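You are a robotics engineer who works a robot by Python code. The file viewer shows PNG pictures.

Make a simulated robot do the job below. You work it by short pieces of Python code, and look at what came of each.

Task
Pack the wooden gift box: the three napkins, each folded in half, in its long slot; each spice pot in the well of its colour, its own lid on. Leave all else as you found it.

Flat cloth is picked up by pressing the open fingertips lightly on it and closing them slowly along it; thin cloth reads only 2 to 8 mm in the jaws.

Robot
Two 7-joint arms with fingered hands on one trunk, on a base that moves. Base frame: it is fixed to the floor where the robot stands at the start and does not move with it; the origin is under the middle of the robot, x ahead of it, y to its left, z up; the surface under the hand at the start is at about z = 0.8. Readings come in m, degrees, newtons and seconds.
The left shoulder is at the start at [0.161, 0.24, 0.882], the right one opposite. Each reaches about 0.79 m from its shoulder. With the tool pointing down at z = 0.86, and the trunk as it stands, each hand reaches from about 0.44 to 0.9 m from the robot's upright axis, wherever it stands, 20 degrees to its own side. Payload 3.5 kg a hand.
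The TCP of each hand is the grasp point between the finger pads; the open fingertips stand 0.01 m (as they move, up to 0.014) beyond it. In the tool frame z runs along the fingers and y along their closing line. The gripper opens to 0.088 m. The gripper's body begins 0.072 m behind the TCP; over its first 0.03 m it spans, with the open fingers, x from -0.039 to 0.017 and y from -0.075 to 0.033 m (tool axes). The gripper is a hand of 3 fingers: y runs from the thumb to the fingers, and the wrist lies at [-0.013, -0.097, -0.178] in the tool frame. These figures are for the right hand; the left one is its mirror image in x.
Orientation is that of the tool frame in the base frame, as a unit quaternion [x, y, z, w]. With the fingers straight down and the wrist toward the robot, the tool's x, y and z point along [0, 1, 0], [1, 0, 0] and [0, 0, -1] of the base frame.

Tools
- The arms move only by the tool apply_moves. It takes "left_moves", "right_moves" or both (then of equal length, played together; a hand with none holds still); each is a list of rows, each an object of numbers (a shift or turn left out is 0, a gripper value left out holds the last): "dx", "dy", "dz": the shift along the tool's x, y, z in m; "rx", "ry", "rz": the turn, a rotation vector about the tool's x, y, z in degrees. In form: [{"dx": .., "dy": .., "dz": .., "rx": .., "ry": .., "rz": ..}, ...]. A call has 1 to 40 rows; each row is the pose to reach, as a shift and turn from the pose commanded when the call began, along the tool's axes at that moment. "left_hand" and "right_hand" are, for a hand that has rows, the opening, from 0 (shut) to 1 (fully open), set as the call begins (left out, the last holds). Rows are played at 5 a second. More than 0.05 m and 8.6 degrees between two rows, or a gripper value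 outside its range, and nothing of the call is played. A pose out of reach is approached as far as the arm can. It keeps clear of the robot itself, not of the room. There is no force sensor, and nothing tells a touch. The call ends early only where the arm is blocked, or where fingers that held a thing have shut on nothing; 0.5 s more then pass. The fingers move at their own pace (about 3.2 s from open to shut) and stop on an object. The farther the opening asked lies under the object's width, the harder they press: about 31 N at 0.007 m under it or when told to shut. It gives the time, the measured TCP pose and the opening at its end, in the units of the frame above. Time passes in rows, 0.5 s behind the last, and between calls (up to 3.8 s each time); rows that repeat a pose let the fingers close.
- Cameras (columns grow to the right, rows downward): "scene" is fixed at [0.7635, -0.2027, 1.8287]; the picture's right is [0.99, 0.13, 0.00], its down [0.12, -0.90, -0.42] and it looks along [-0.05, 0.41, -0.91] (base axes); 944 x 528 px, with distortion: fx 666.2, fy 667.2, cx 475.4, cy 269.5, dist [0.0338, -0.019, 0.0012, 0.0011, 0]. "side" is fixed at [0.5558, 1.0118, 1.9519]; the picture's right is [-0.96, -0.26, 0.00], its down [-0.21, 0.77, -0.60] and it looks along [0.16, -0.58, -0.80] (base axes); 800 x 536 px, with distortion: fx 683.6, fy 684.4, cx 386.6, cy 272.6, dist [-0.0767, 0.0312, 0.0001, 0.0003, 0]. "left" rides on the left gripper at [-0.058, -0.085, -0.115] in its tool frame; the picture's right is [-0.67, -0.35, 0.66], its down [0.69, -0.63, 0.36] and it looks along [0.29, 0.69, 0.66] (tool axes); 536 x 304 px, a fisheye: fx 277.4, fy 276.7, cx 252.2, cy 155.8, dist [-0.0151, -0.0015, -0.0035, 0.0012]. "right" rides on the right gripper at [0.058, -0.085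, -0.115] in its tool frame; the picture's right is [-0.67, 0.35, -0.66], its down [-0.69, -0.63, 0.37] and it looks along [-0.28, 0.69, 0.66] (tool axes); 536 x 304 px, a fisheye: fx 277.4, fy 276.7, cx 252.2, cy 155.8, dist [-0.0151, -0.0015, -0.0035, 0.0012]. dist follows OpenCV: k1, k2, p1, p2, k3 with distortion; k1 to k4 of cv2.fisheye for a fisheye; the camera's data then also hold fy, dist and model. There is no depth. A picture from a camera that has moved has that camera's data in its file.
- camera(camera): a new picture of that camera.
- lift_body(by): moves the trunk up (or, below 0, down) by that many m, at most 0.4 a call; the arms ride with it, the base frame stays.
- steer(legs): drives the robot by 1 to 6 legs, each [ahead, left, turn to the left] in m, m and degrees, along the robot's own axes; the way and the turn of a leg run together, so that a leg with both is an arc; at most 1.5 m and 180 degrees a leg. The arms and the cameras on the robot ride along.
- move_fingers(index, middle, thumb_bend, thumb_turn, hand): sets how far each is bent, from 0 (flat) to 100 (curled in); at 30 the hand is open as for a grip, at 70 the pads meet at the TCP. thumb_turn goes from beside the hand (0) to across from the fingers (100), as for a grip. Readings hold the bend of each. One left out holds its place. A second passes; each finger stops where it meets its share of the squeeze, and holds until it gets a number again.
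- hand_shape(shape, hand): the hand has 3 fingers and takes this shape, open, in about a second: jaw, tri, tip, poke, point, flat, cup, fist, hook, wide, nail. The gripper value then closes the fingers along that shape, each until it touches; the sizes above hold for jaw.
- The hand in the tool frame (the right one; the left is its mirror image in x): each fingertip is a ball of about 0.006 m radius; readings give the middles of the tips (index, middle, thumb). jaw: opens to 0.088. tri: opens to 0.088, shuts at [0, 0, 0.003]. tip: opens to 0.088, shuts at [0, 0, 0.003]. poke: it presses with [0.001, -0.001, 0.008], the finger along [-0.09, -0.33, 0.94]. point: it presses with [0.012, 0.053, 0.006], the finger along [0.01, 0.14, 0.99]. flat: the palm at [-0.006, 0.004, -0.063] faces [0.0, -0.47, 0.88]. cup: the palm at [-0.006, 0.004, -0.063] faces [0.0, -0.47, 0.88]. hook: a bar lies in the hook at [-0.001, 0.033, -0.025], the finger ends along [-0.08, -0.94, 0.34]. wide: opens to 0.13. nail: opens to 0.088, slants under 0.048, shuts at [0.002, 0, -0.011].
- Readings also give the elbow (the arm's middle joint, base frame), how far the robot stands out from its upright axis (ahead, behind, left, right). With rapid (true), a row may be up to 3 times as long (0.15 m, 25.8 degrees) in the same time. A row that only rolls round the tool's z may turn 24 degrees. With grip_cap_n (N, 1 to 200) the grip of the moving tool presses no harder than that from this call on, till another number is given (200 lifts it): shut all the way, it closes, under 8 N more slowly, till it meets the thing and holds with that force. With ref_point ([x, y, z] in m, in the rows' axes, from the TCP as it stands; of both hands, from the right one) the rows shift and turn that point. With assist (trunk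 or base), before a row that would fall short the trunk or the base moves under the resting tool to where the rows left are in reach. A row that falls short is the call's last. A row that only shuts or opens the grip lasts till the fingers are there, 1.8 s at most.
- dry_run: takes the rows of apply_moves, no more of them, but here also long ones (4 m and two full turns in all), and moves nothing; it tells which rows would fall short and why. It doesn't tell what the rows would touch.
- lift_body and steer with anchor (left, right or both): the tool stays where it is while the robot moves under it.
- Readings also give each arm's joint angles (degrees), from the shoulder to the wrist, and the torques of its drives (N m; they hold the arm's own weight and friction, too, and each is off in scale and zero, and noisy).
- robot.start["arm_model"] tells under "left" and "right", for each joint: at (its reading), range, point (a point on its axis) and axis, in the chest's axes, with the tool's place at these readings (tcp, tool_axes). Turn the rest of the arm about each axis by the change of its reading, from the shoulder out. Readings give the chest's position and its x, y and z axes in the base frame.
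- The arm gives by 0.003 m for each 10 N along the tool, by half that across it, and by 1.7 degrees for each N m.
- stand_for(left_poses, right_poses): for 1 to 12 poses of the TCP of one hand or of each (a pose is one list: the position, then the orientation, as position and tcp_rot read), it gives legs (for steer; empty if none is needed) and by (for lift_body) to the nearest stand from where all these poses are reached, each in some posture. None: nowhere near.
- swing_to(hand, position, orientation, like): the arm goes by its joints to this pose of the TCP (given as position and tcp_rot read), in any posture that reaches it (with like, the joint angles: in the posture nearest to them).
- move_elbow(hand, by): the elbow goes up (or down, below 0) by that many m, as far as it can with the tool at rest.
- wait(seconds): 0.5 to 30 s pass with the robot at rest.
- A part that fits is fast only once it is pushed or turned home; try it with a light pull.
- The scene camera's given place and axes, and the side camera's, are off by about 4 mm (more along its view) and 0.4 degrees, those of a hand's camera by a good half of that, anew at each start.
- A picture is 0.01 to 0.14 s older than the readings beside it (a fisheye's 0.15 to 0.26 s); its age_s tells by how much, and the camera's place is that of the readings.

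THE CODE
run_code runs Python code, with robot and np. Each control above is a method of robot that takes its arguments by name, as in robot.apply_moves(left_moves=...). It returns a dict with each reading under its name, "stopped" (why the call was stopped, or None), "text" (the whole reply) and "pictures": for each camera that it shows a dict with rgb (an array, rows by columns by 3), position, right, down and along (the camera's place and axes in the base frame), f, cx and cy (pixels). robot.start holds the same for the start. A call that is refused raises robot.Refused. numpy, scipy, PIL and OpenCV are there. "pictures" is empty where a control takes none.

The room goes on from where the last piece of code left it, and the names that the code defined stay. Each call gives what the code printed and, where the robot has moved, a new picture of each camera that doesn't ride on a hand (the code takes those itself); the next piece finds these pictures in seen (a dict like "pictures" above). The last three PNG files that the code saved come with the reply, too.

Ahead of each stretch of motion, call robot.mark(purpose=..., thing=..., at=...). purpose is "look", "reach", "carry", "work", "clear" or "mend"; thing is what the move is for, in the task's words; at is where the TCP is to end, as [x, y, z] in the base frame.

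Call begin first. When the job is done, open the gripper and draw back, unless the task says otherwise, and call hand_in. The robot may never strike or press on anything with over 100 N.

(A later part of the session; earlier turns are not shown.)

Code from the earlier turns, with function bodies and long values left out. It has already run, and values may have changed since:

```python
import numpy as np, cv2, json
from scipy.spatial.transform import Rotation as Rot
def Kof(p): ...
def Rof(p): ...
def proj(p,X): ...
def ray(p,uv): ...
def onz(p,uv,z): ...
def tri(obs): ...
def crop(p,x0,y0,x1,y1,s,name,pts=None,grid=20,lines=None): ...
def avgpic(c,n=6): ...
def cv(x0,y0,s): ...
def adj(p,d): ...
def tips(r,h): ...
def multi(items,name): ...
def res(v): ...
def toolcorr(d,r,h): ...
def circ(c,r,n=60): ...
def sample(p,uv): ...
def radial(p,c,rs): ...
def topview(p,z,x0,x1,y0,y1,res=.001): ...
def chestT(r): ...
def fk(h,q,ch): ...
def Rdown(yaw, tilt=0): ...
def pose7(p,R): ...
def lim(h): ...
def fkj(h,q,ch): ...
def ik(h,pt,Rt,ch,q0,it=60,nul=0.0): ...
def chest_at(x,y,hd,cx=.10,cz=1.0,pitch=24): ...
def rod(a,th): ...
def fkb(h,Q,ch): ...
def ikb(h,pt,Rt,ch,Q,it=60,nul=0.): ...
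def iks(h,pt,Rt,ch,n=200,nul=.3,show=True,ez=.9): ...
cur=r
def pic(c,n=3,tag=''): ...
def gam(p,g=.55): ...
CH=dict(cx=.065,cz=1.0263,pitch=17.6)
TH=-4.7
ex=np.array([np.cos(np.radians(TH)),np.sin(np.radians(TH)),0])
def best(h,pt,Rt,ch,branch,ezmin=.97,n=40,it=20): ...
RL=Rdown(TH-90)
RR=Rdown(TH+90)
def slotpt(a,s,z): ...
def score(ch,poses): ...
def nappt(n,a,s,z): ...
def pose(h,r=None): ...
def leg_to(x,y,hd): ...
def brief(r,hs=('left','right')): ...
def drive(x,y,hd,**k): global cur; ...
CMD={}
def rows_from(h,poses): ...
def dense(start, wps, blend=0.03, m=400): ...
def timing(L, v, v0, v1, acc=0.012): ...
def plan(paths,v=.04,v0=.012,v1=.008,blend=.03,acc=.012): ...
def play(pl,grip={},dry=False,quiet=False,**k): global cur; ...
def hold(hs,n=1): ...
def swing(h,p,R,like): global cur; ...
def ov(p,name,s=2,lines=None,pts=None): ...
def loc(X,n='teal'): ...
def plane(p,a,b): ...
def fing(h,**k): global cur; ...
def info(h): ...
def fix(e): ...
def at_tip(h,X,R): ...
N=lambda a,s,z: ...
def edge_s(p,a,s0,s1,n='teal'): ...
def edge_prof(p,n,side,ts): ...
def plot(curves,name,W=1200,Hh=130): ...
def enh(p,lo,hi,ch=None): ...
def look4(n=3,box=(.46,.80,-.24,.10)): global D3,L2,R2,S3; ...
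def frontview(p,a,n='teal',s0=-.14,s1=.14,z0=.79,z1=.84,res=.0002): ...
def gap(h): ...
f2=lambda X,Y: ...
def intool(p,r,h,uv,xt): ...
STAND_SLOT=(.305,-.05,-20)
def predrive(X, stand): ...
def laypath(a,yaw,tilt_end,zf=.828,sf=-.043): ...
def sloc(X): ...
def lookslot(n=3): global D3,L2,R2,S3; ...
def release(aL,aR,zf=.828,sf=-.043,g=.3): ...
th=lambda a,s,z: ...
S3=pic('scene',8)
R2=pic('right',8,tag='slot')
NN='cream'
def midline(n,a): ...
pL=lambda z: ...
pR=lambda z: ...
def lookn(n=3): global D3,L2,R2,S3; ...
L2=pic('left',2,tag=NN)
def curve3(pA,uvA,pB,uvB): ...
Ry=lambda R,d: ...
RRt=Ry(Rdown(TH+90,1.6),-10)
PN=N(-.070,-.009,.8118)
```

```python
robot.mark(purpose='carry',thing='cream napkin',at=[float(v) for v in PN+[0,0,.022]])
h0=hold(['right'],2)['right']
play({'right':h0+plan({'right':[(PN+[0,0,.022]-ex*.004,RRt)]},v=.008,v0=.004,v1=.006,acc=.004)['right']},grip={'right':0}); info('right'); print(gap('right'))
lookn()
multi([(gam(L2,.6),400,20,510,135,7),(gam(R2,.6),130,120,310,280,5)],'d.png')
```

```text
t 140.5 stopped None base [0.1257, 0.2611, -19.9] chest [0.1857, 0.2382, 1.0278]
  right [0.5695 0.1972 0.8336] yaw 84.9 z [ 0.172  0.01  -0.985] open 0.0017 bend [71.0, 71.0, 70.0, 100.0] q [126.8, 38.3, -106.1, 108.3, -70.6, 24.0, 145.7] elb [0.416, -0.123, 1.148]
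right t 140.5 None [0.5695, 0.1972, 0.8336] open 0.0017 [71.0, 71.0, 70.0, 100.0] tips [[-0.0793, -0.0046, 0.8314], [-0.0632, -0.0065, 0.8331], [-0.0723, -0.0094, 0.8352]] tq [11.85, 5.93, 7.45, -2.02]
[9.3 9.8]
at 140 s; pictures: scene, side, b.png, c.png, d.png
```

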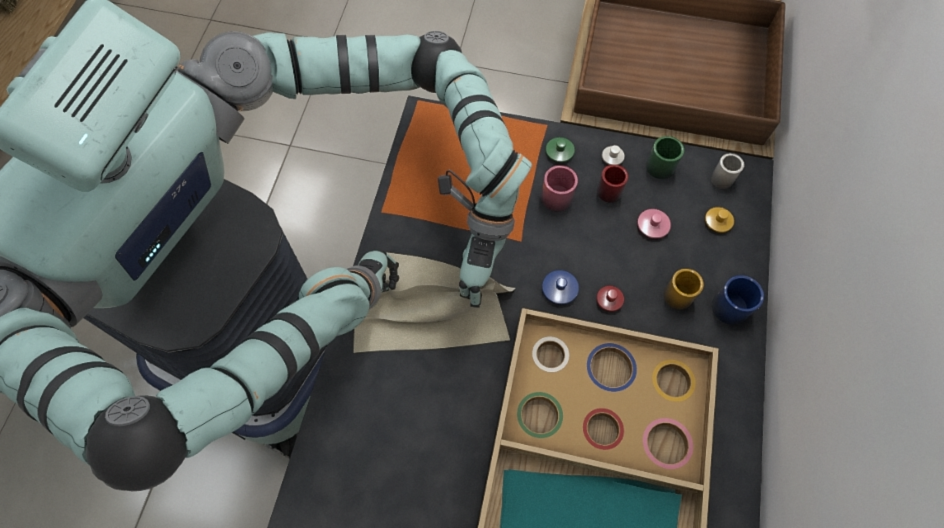

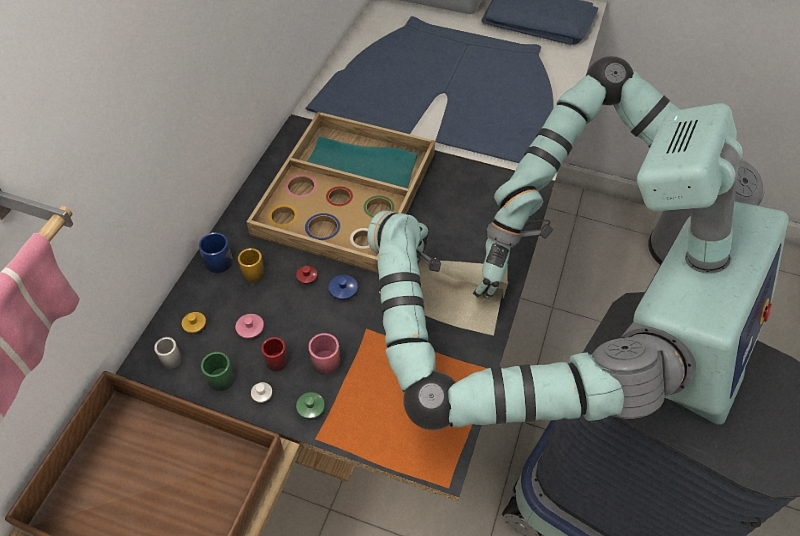

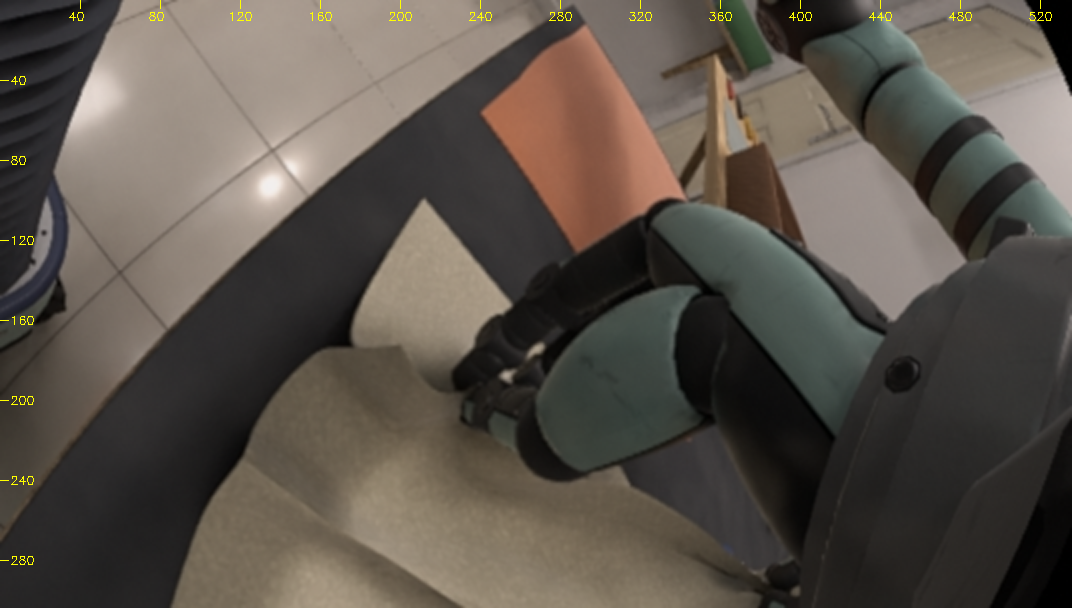

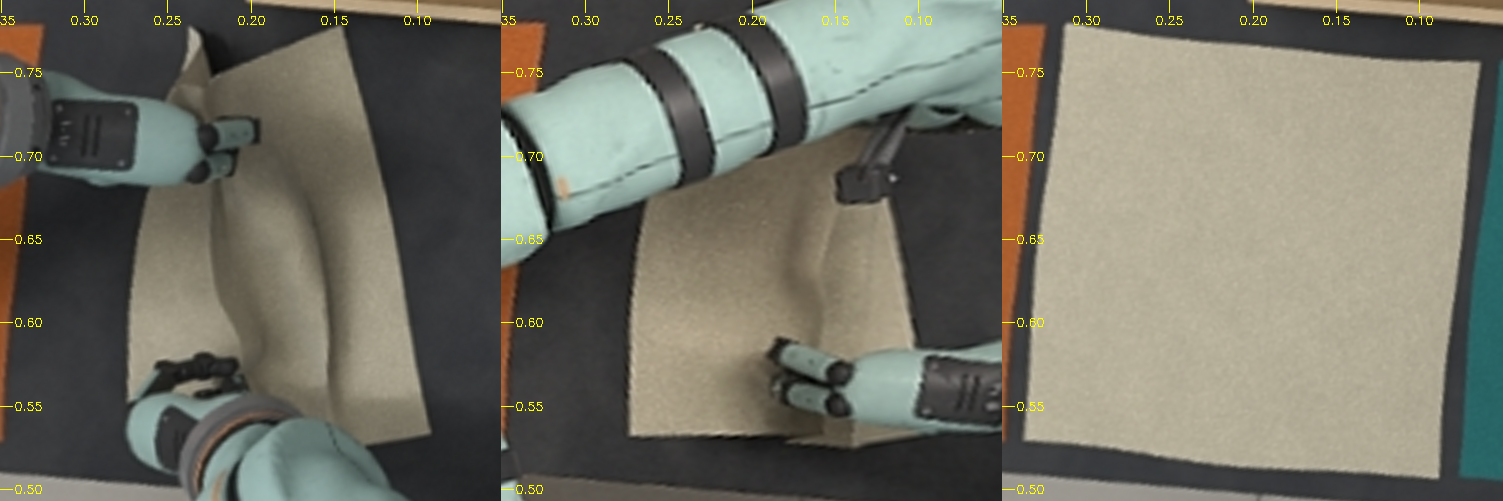

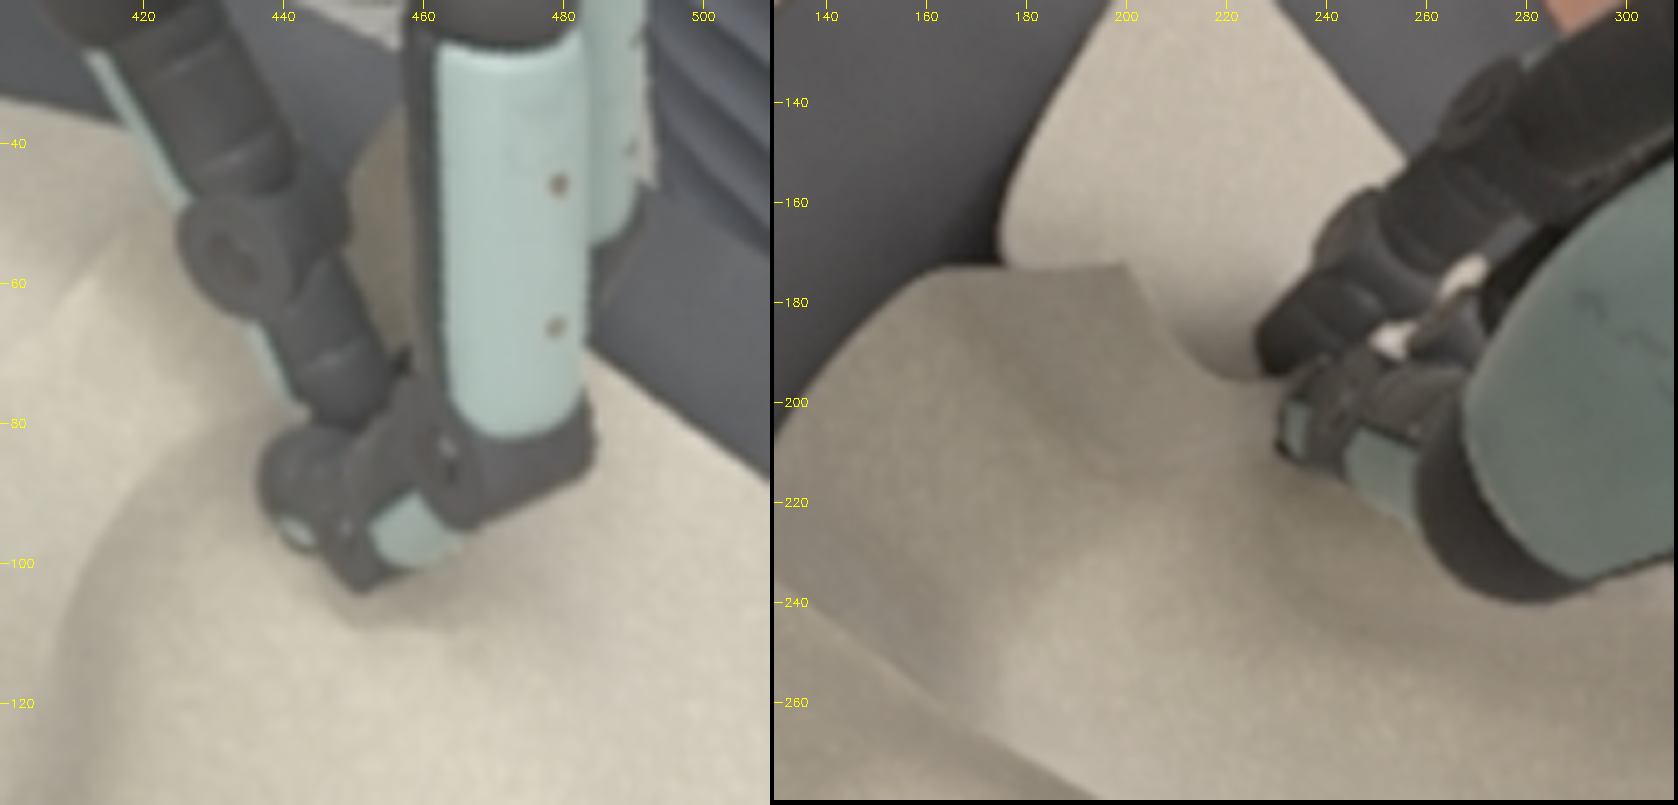

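```python
robot.mark(purpose='carry',thing='cream napkin',at=[float(v) for v in N(.076,-.003,.965)])
pl=plan({'left':[(N(.076,-.003,.965),RL)],'right':[(N(-.078,-.004,.965),RR)]},v=.014,v0=.006,v1=.008,acc=.004)
play(pl); print(gap('left'),gap('right'))
L2=pic('left',3,tag=NN);R2=pic('right',3,tag=NN);S3=pic('scene',3);D3=pic('side',3)
ov(gam(L2,.8),'a.png'); ov(gam(R2,.8),'b.png'); multi([(S3,320,190,540,360,4),(D3,380,200,540,350,5)],'c.png')
```

```text
t 143.3 stopped None base [0.1257, 0.2611, -19.9] chest [0.1856, 0.2383, 1.0278]
  left [0.7202 0.1908 0.964 ] yaw -94.4 z [-0.004 -0.004 -1.   ] open 0.0 bend [66.0, 68.0, 72.0, 100.0] q [89.9, 60.4, -42.5, 89.7, 132.8, -95.0, 4.1] elb [0.61, 0.521, 1.034]
  right [0.5656 0.2029 0.9644] yaw 85.0 z [-0.002  0.002 -1.   ] open 0.0 bend [71.0, 71.0, 73.0, 100.0] q [132.4, 41.7, -91.7, 97.7, -56.0, 55.1, 129.5] elb [0.397, -0.124, 1.184]
[11.9 17.9] [7.9 8.7]
at 144 s; pictures: scene, side, a.png, b.png, c.png
```

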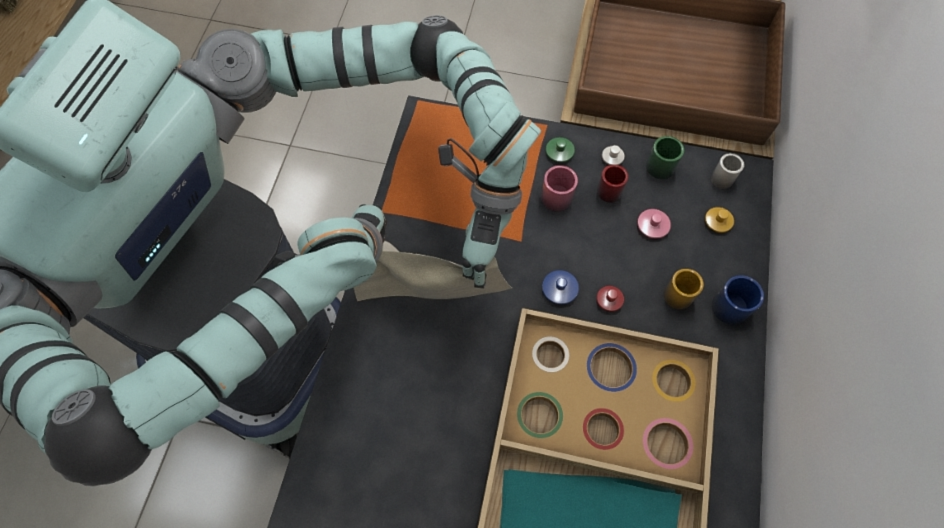

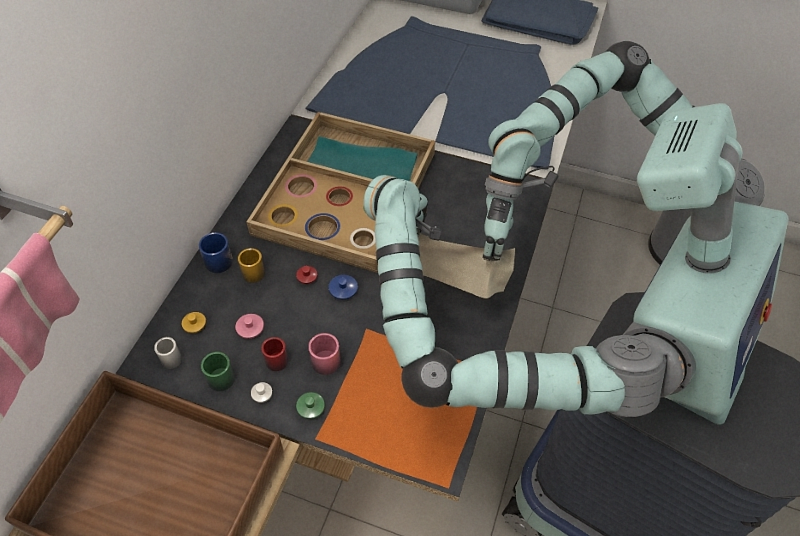

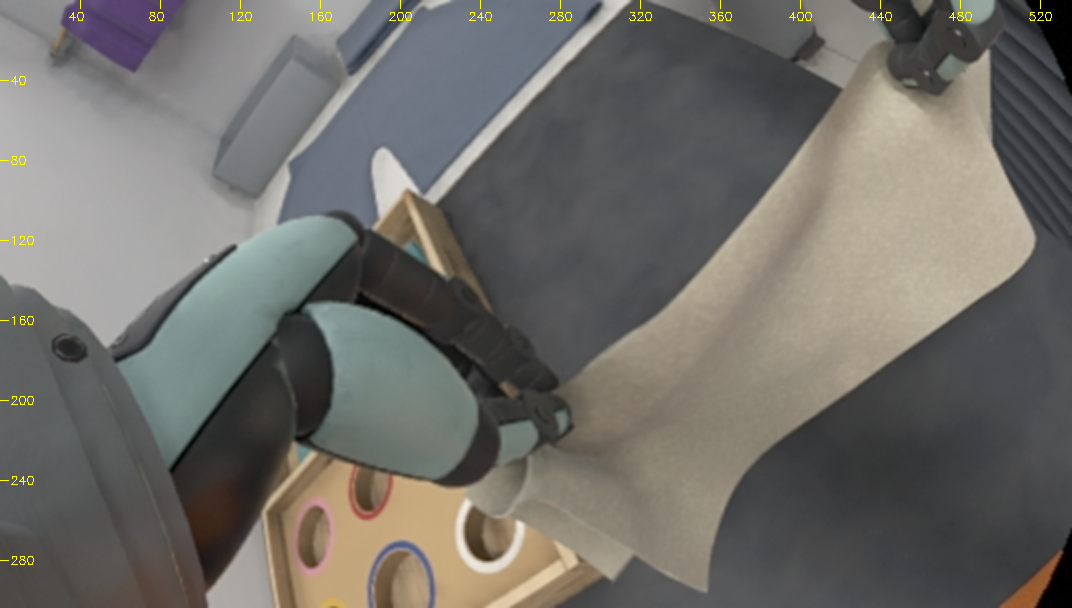

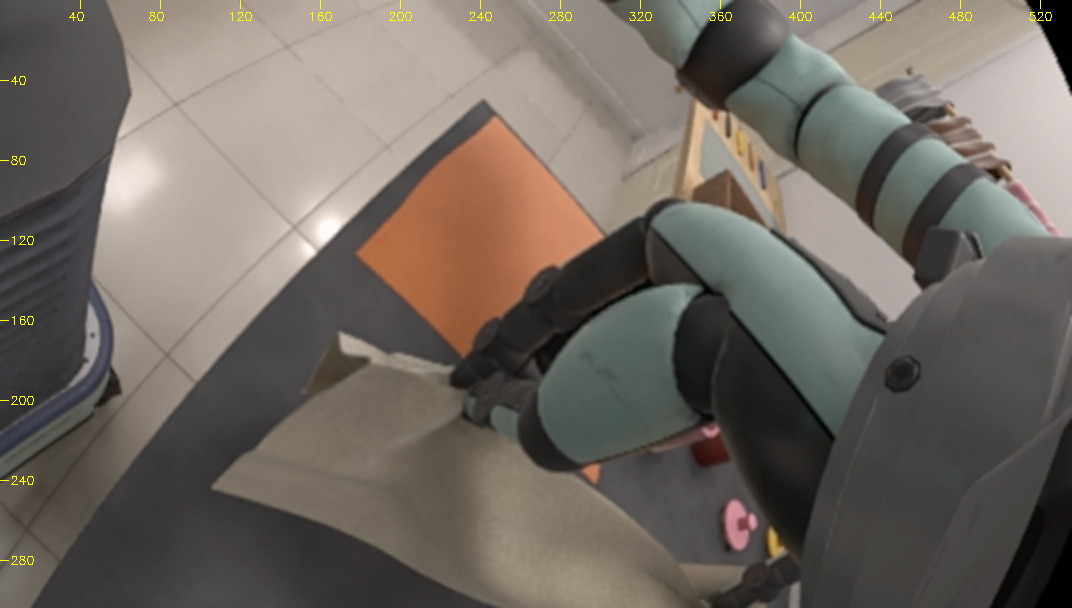

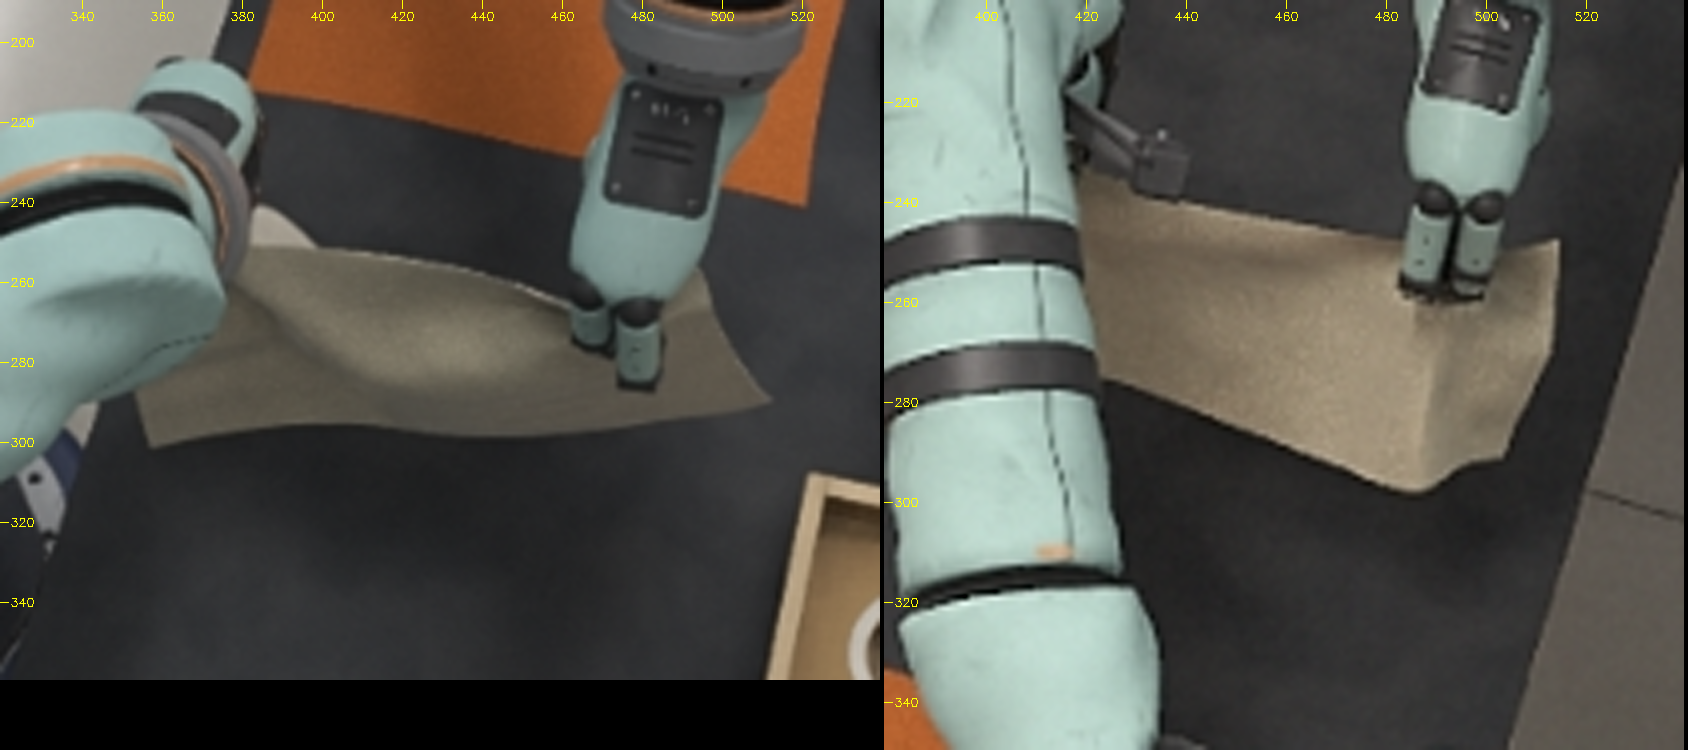

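```python
for nm,o in dict(near_m=[(S3,(357,301)),(R2,(106,244))],far_m=[(S3,(512,289.5)),(L2,(307,290))],near_p=[(D3,(503.5,291)),(R2,(152,196))],near_crest=[(D3,(514.5,247.5)),(R2,(169,166))],bul=[(D3,(486,298)),(L2,(517,122))]).items():
    X,e=tri(o); print(nm,loc(X,NN),np.round(e,4))
for z in (.83,.84,.85,.86,.87): print(z,loc(onz(L2,[(353,295),(370,240),(400,212),(450,175),(500,140)],z),NN)[:,:2].tolist())
```

```text
near_m [[-0.1108 -0.0434  0.8345]] [0.0005 0.0005]
far_m [[0.1291 0.0191 0.8598]] [0.001 0.001]
near_p [[-0.1103  0.0051  0.8723]] [0.0024 0.0024]
near_crest [[-0.1177 -0.0243  0.9708]] [0.0059 0.0059]
bul [[-0.086   0.0431  0.8867]] [0.0003 0.0003]
0.83 [[0.1055, 0.042], [0.0642, 0.0077], [0.0265, 0.0058], [-0.0305, 0.0138], [-0.0897, 0.0285]]
0.84 [[0.102, 0.0435], [0.0623, 0.0106], [0.0262, 0.0088], [-0.0286, 0.0165], [-0.0854, 0.0306]]
0.85 [[0.0986, 0.0451], [0.0605, 0.0136], [0.0258, 0.0118], [-0.0266, 0.0192], [-0.0811, 0.0327]]
0.86 [[0.0951, 0.0467], [0.0587, 0.0165], [0.0255, 0.0148], [-0.0247, 0.0219], [-0.0768, 0.0348]]
0.87 [[0.0916, 0.0483], [0.0568, 0.0195], [0.0252, 0.0179], [-0.0228, 0.0246], [-0.0725, 0.037]]
at 144 s; pictures: none, as the robot has not moved
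```

```python
aL,aR=.074,-.081
RR20=Rdown(TH+90,18)
dh=cur['robot x, y, heading'][2]-STAND_SLOT[2]; Zc=Rot.from_euler('z',dh,degrees=True).as_matrix()
pl=plan({'left':[(predrive(slotpt(aL,.135,.99),STAND_SLOT),Zc@RL)],'right':[(predrive(slotpt(aR,.135,.99),STAND_SLOT),Zc@RR20)]},v=.02,v0=.006,v1=.008,acc=.004)
print(pl['left'][-1][0],pl['right'][-1][0])
play(pl,dry=True)
ch=chest_at(*STAND_SLOT,**CH)
for tilt in (0,10,18,25):
    print(tilt,score(ch,[('right',1,slotpt(aR,s,z),Rdown(TH+90,tilt)) for s,z in [(.135,.99),(.06,.92),(-.04,.89),(-.02,.83)]]))
for tilt in (12,0,-12):
    print(tilt,score(ch,[('left',-1,slotpt(aL,s,z),Rdown(TH-90,tilt)) for s,z in [(.135,.99),(.06,.92),(-.04,.89),(-.035,.83)]]))
```

```text
[0.82440886 0.32130217 0.99      ] [0.66990813 0.333733   0.99      ]
13 rows; every row is in reach
left fingertips at the last pose, as now bent (base frame): [[0.819, 0.312, 0.985], [0.834, 0.312, 0.986], [0.821, 0.324, 0.987]]
right fingertips at the last pose, as now bent (base frame): [[0.665, 0.339, 0.99], [0.68, 0.337, 0.988], [0.671, 0.334, 0.99]]
0 [27, 43, 57, 53]
10 [34, 47, 60, 56]
18 [38, 50, 63, 58]
25 [41, 50, 64, 59]
12 [25, 30, 37, 29]
0 [25, 39, 49, 42]
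-12 [24, 39, 48, 50]
at 144 s; pictures: scene, side
```

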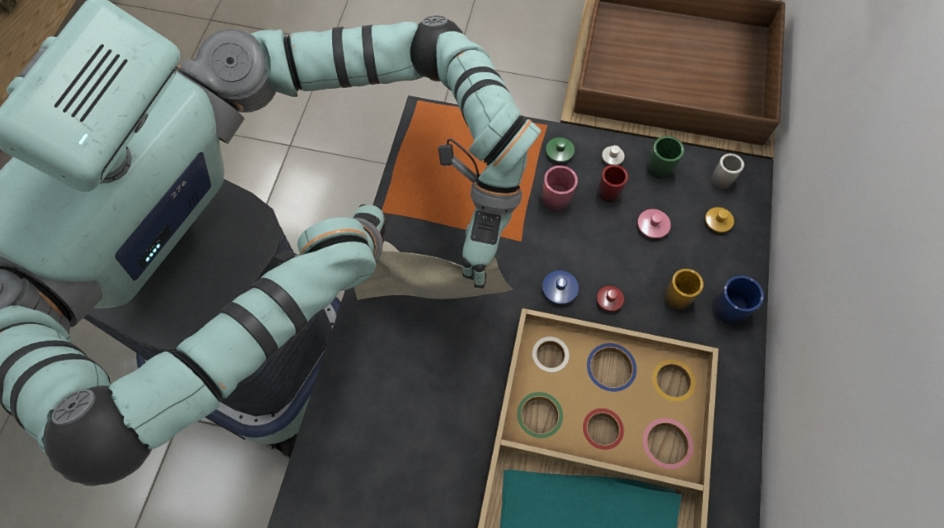

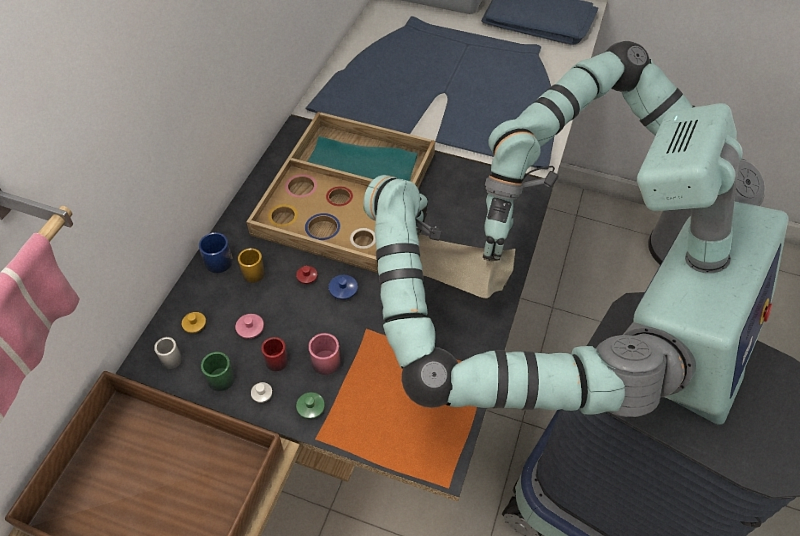

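```python
robot.mark(purpose='carry',thing='cream napkin',at=[float(v) for v in slotpt(aL,-.035,.83)])
play(pl,quiet=True); print(gap('left'),gap('right'))
drive(*STAND_SLOT); print(gap('left'),gap('right'), sloc(pose('left')[0]), sloc(pose('right')[0]))
L2=pic('left',3,tag='slot');R2=pic('right',3,tag='slot');S3=pic('scene',3);D3=pic('side',3)
ov(gam(L2,.8),'a.png'); ov(gam(R2,.8),'b.png'); multi([(S3,460,330,730,528,3),(D3,260,90,450,250,5)],'c.png')
```

```text
[11.9 17.9] [8.9 7.8]
t 150.3 stopped None base [0.3015, -0.051, -20.0] chest [0.3643, -0.0712, 1.0277]
  left [1.0029 0.0097 0.9887] yaw -94.5 z [ 0.     0.006 -1.   ] open 0.0 bend [66.0, 68.0, 72.0, 100.0] q [93.2, 64.6, -40.3, 59.7, 147.2, -115.6, -14.4] elb [0.782, 0.226, 1.057]
  right [0.8491 0.0228 0.9888] yaw 85.2 z [ 0.025  0.307 -0.951] open 0.0 bend [71.0, 71.0, 73.0, 100.0] q [124.6, 14.5, -80.4, 56.0, -49.1, 59.1, 112.5] elb [0.631, -0.317, 1.115]
[11.9 17.9] [8.9 7.8] [[0.073  0.1356 0.9887]] [[-0.0813  0.1361  0.9888]]
at 151 s; pictures: scene, side, a.png, b.png, c.png
```

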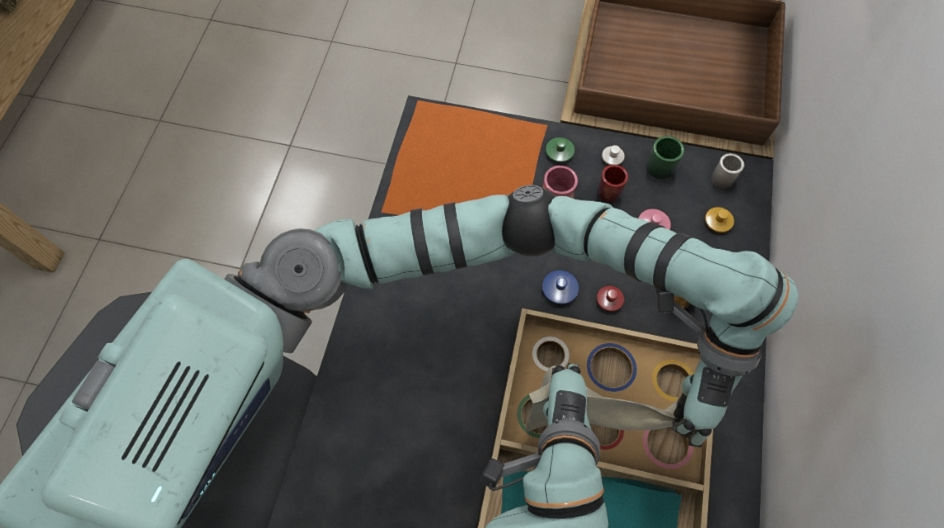

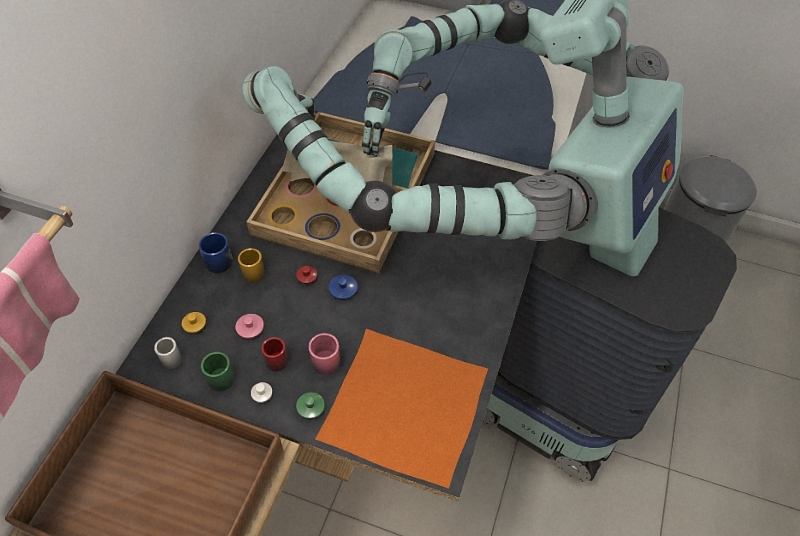

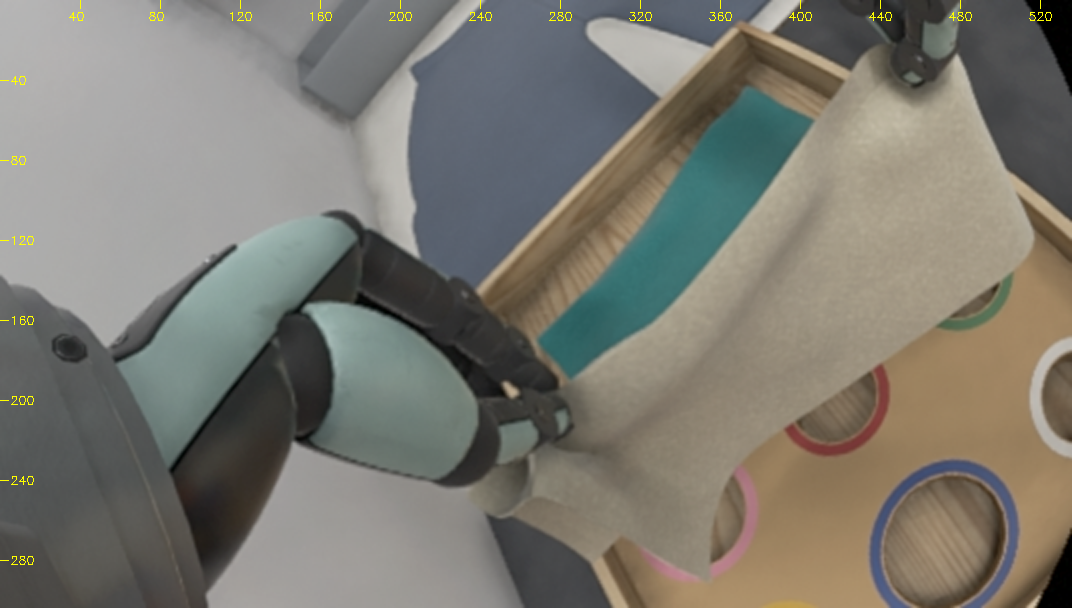

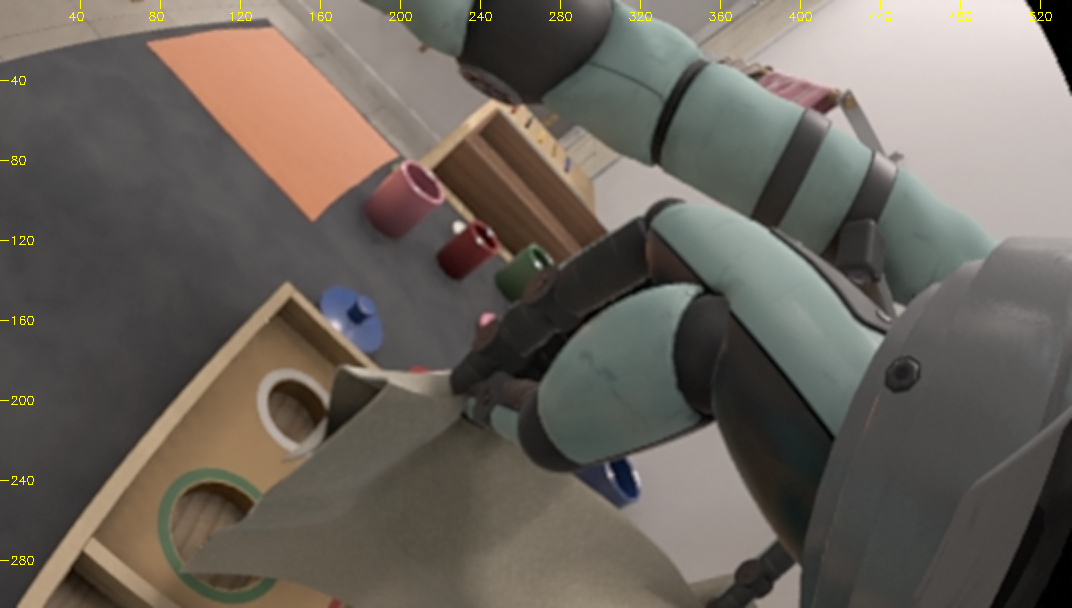

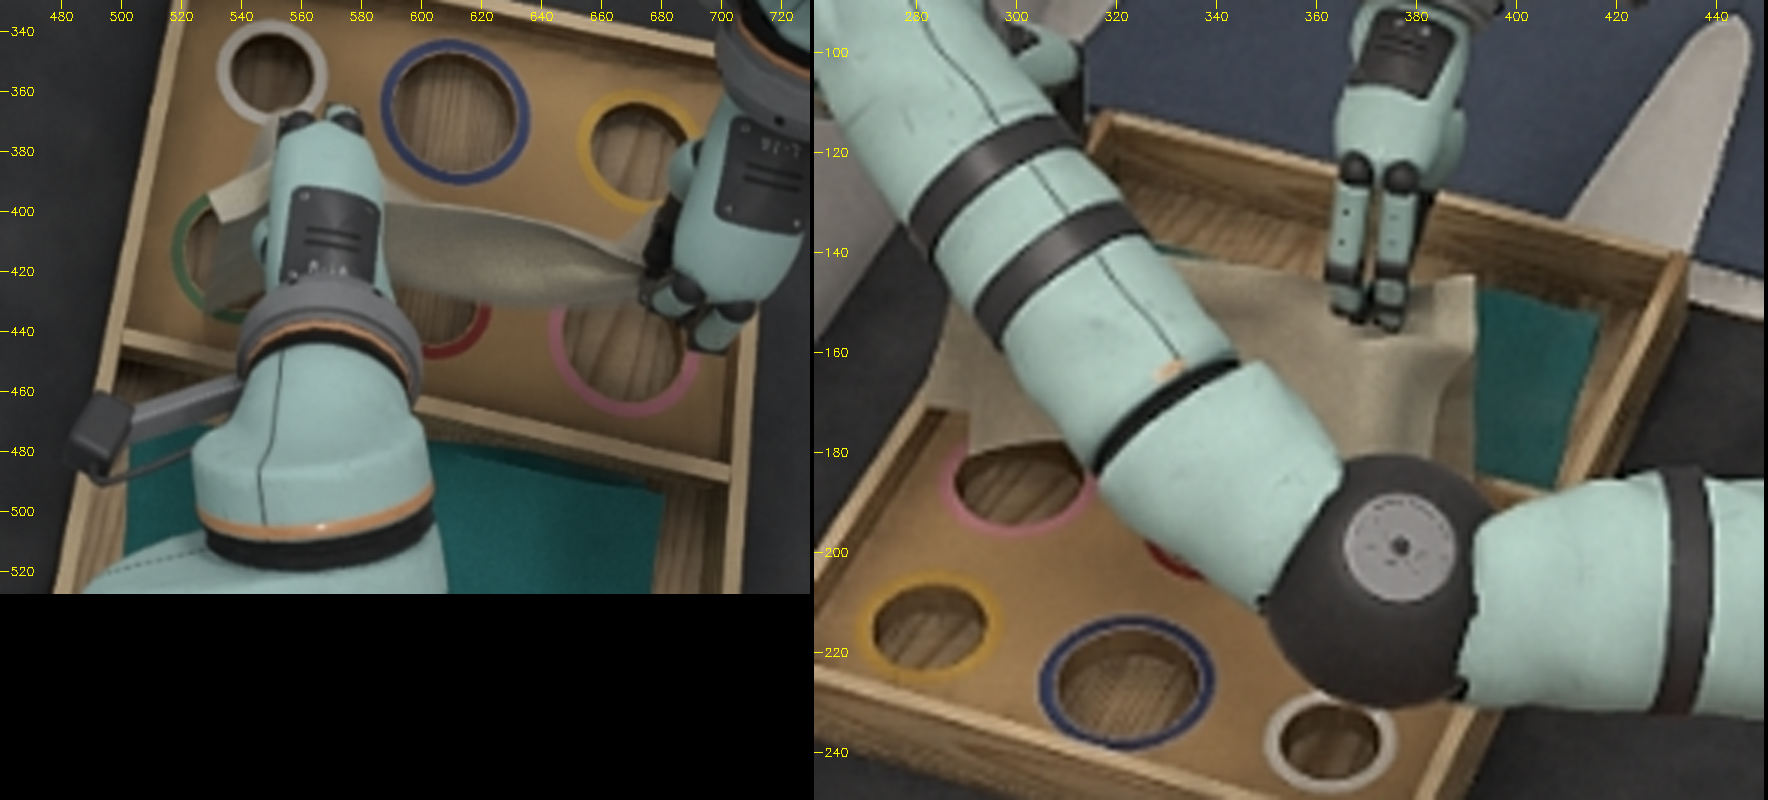

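```python
X,e=tri([(S3,(527.5,432.5)),(R2,(91,285))]); print('near_m',sloc(X),np.round(e,4))
X,e=tri([(S3,(529,393.5)),(R2,(169,183)),(D3,(391,144.5))]); print('crest',sloc(X),np.round(e,4))
X,e=tri([(L2,(355,290)),(D3,(290.5,180))]); print('far_p',sloc(X),np.round(e,4))
X,e=tri([(L2,(299,280)),(D3,(281,168))]); print('far_m',sloc(X),np.round(e,4))
for z in (.88,.89,.9,.91): print(z,sloc(onz(R2,[(141,230)],z)))
print(sloc(tips(cur,'right')),sloc(tips(cur,'left')))
# teal outline in slot coordinates
print(sloc(onz(L2,[(373,44),(269,170)],.812)))
```

```text
near_m [[-0.1058  0.1067  0.833 ]] [0.0026 0.0026]
crest [[-0.1185  0.1169  0.9906]] [0.0077 0.0085 0.0075]
far_p [[0.0895 0.1856 0.8883]] [0.0027 0.0027]
far_m [[0.1378 0.1422 0.8688]] [0.0006 0.0006]
0.88 [[-0.0993  0.1571  0.88  ]]
0.89 [[-0.1014  0.1497  0.89  ]]
0.9 [[-0.1035  0.1423  0.9   ]]
0.91 [[-0.1056  0.1349  0.91  ]]
[[-0.0874  0.1406  0.9886]
 [-0.0729  0.1408  0.9875]
 [-0.0794  0.1366  0.9884]] [[0.0684 0.1269 0.9842]
 [0.083  0.1278 0.9851]
 [0.0687 0.1386 0.9862]]
[[-0.1157 -0.0697  0.812 ]
 [ 0.1293 -0.0391  0.812 ]]
at 151 s; pictures: none, as the robot has not moved
```

```python
aL,aR=.066,-.088
CMD.clear()
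pl=plan({'left':[(slotpt(aL,s,z),RL) for s,z in [(.126,.964),(.085,.945),(.05,.926),(.018,.905)]],
         'right':[(slotpt(aR,s,z),RR20) for s,z in [(.126,.976),(.085,.963),(.048,.94),(.012,.912)]]},v=.013,v0=.007,v1=.005,acc=.004,blend=.015)
play(pl); print(gap('left'),gap('right'))
def lookslot2(n=3):
    global L2,R2,S3,D3
    L2=pic('left',n,tag='slot');R2=pic('right',n,tag='slot');S3=pic('scene',n);D3=pic('side',n)
    ov(gam(L2,.7),'a.png'); ov(gam(R2,.7),'b.png')
    multi([(gam(S3,.8),470,380,730,528,3),(gam(D3,.8),270,100,450,210,5)],'c.png')
lookslot2()
```

```text
t 155.8 stopped None base [0.3014, -0.0508, -20.0] chest [0.3636, -0.0711, 1.0278]
  left [ 0.9853 -0.1058  0.9057] yaw -94.8 z [ 0.002 -0.002 -1.   ] open 0.0 bend [66.0, 68.0, 72.0, 100.0] q [87.7, 51.8, -41.4, 65.6, 129.9, -98.2, -14.8] elb [0.795, 0.175, 1.006]
  right [ 0.8321 -0.1004  0.9126] yaw 85.2 z [ 0.025  0.306 -0.952] open 0.0 bend [71.0, 71.0, 73.0, 100.0] q [111.8, 34.2, -82.3, 77.9, -50.2, 54.1, 106.7] elb [0.611, -0.435, 1.077]
[11.9 18. ] [8.9 7.8]
at 156 s; pictures: scene, side, a.png, b.png, c.png
```

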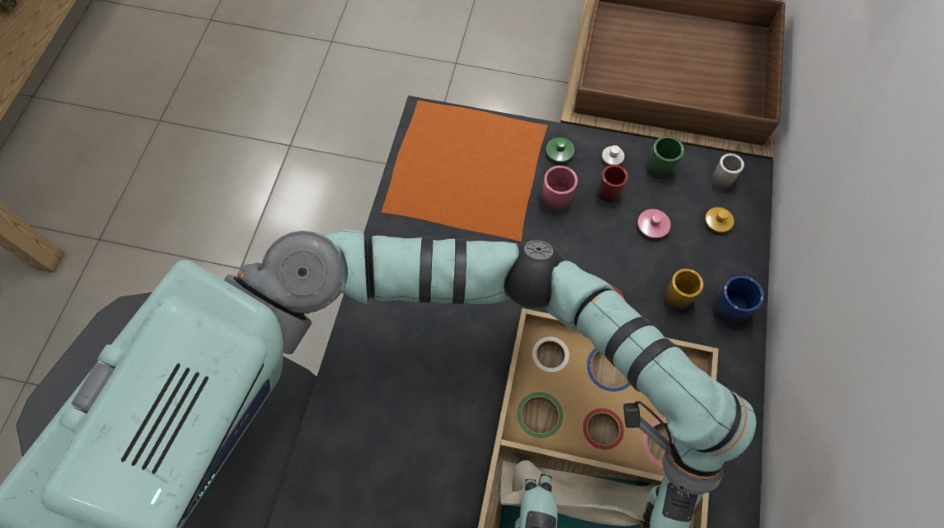

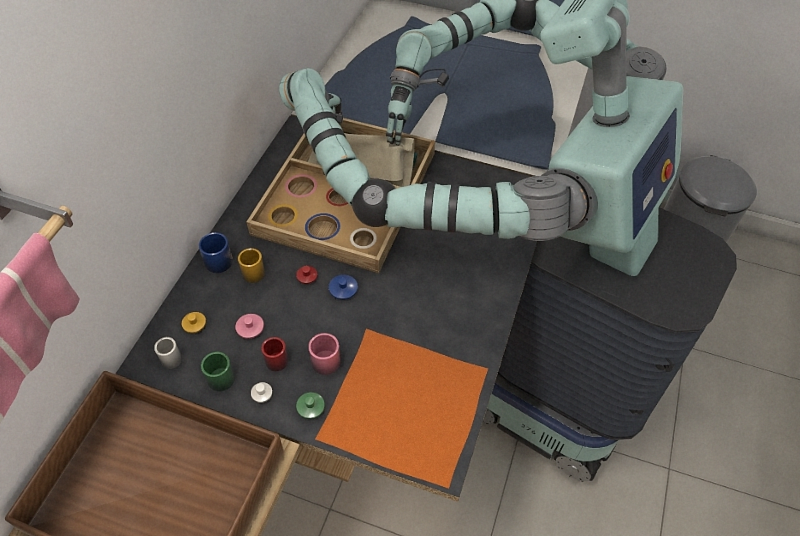

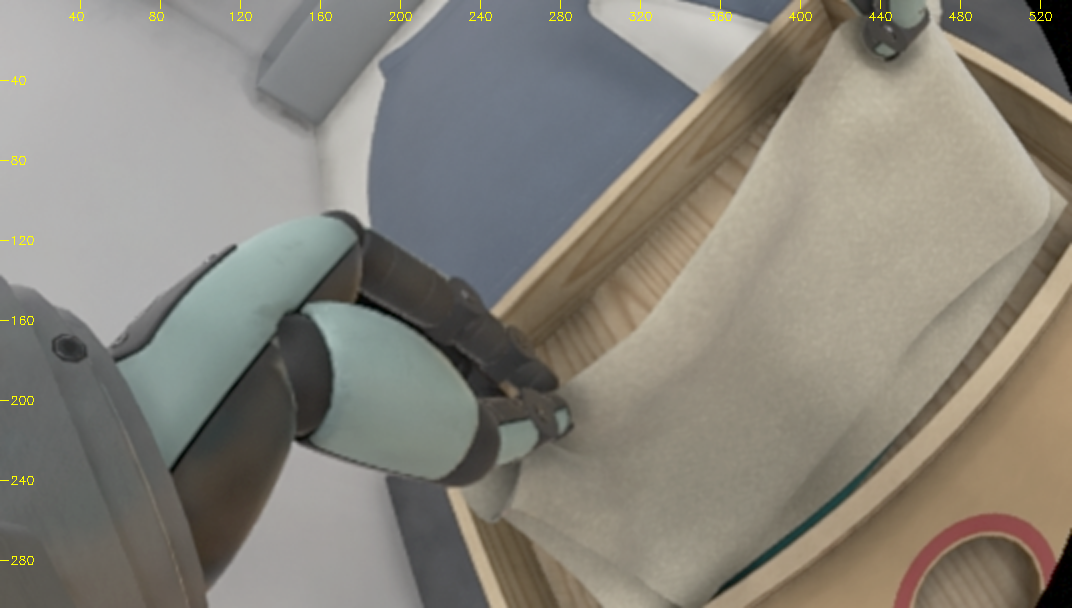

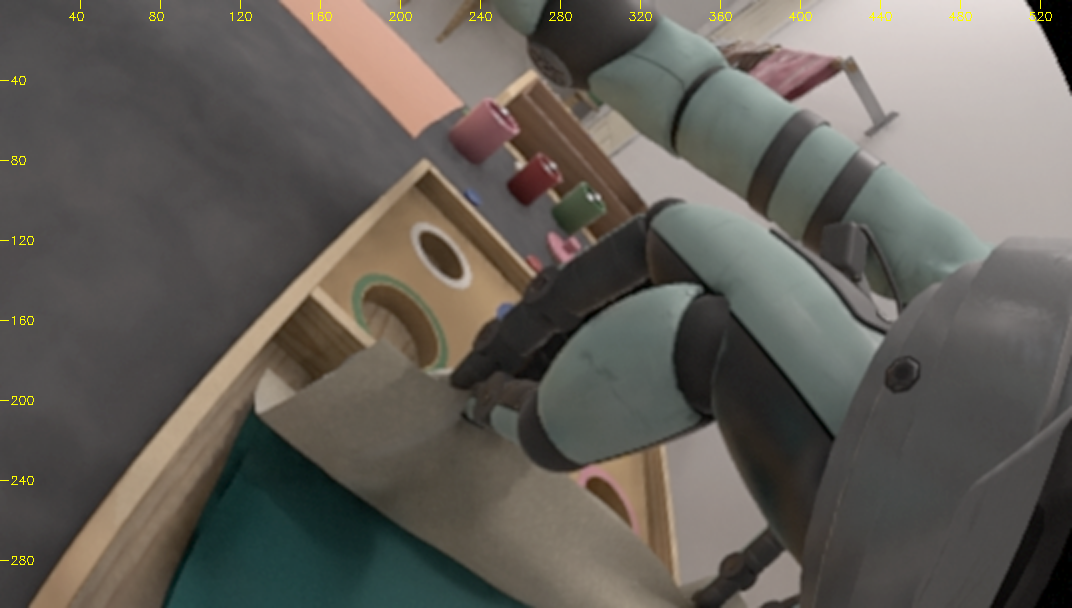

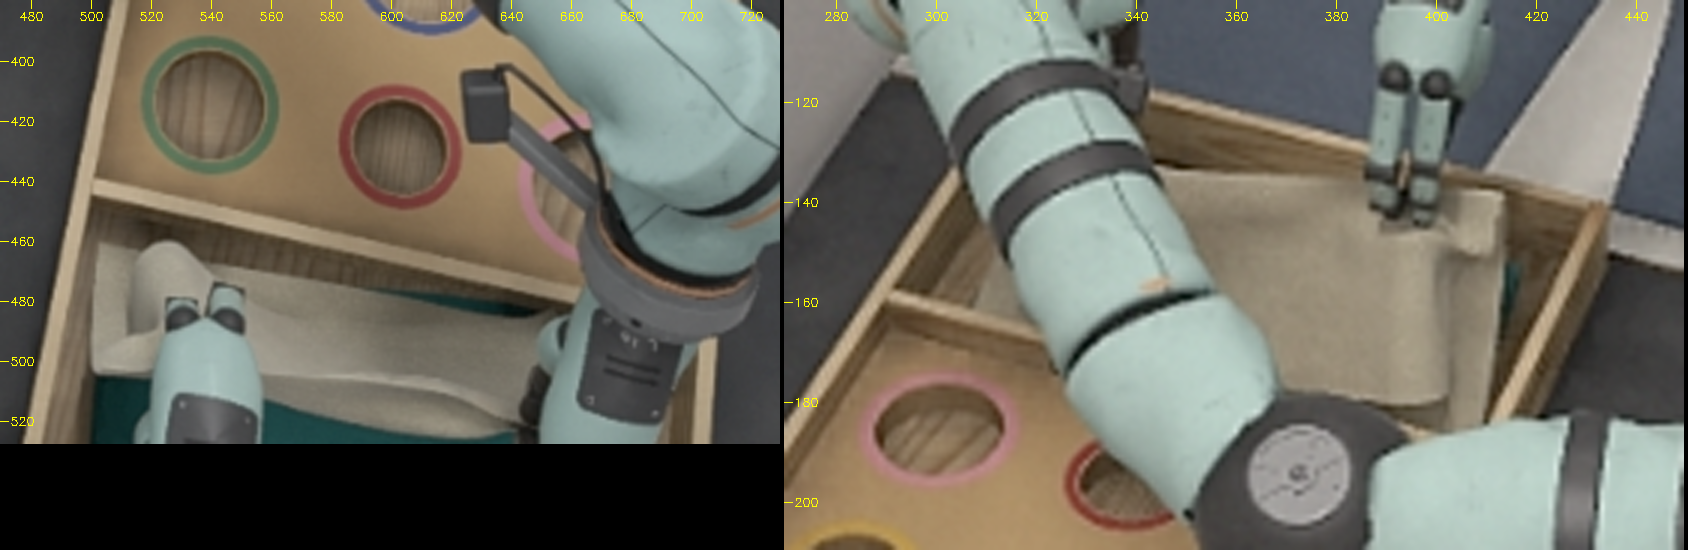

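```python
multi([(enh(S3,30,190),490,440,690,528,7)],'a.png')
multi([(enh(D3,30,190),360,125,430,195,10),(enh(L2,40,220),330,60,536,304,4)],'b.png')
print('bottom edge',sloc(onz(S3,[(502,460.5),(545,467.5),(590,475.5),(645,485.5)],.812)))
print(sloc(onz(L2,[(533,100),(500,155),(440,228),(360,294)],.812)))
print(sloc(onz(R2,[(134,184)],.811)))
for o in ([(S3,(524,460)),(D3,(395,180.5))],[(S3,(524,460)),(L2,(523,108))],[(L2,(523,108)),(D3,(395,180.5))],[(S3,(512,488)),(D3,(402.5,178.5))]):
    X,e=tri(o); print(sloc(X),np.round(e,4))
```

```text
bottom edge [[-0.1366  0.0645  0.812 ]
 [-0.0731  0.0682  0.812 ]
 [-0.0072  0.0713  0.812 ]
 [ 0.0724  0.0747  0.812 ]]
[[-0.1333  0.0651  0.812 ]
 [-0.0741  0.0687  0.812 ]
 [-0.0022  0.0726  0.812 ]
 [ 0.0751  0.0738  0.812 ]]
[[-0.1346  0.0608  0.811 ]]
[[-0.1065  0.067   0.8429]] [0.0002 0.0002]
[[-0.1057  0.0673  0.8371]] [0.0008 0.0008]
[[-0.1051  0.0658  0.8396]] [0.0017 0.0017]
[[-0.1138  0.0297  0.8161]] [0.0014 0.0014]
at 156 s; pictures: a.png, b.png
```

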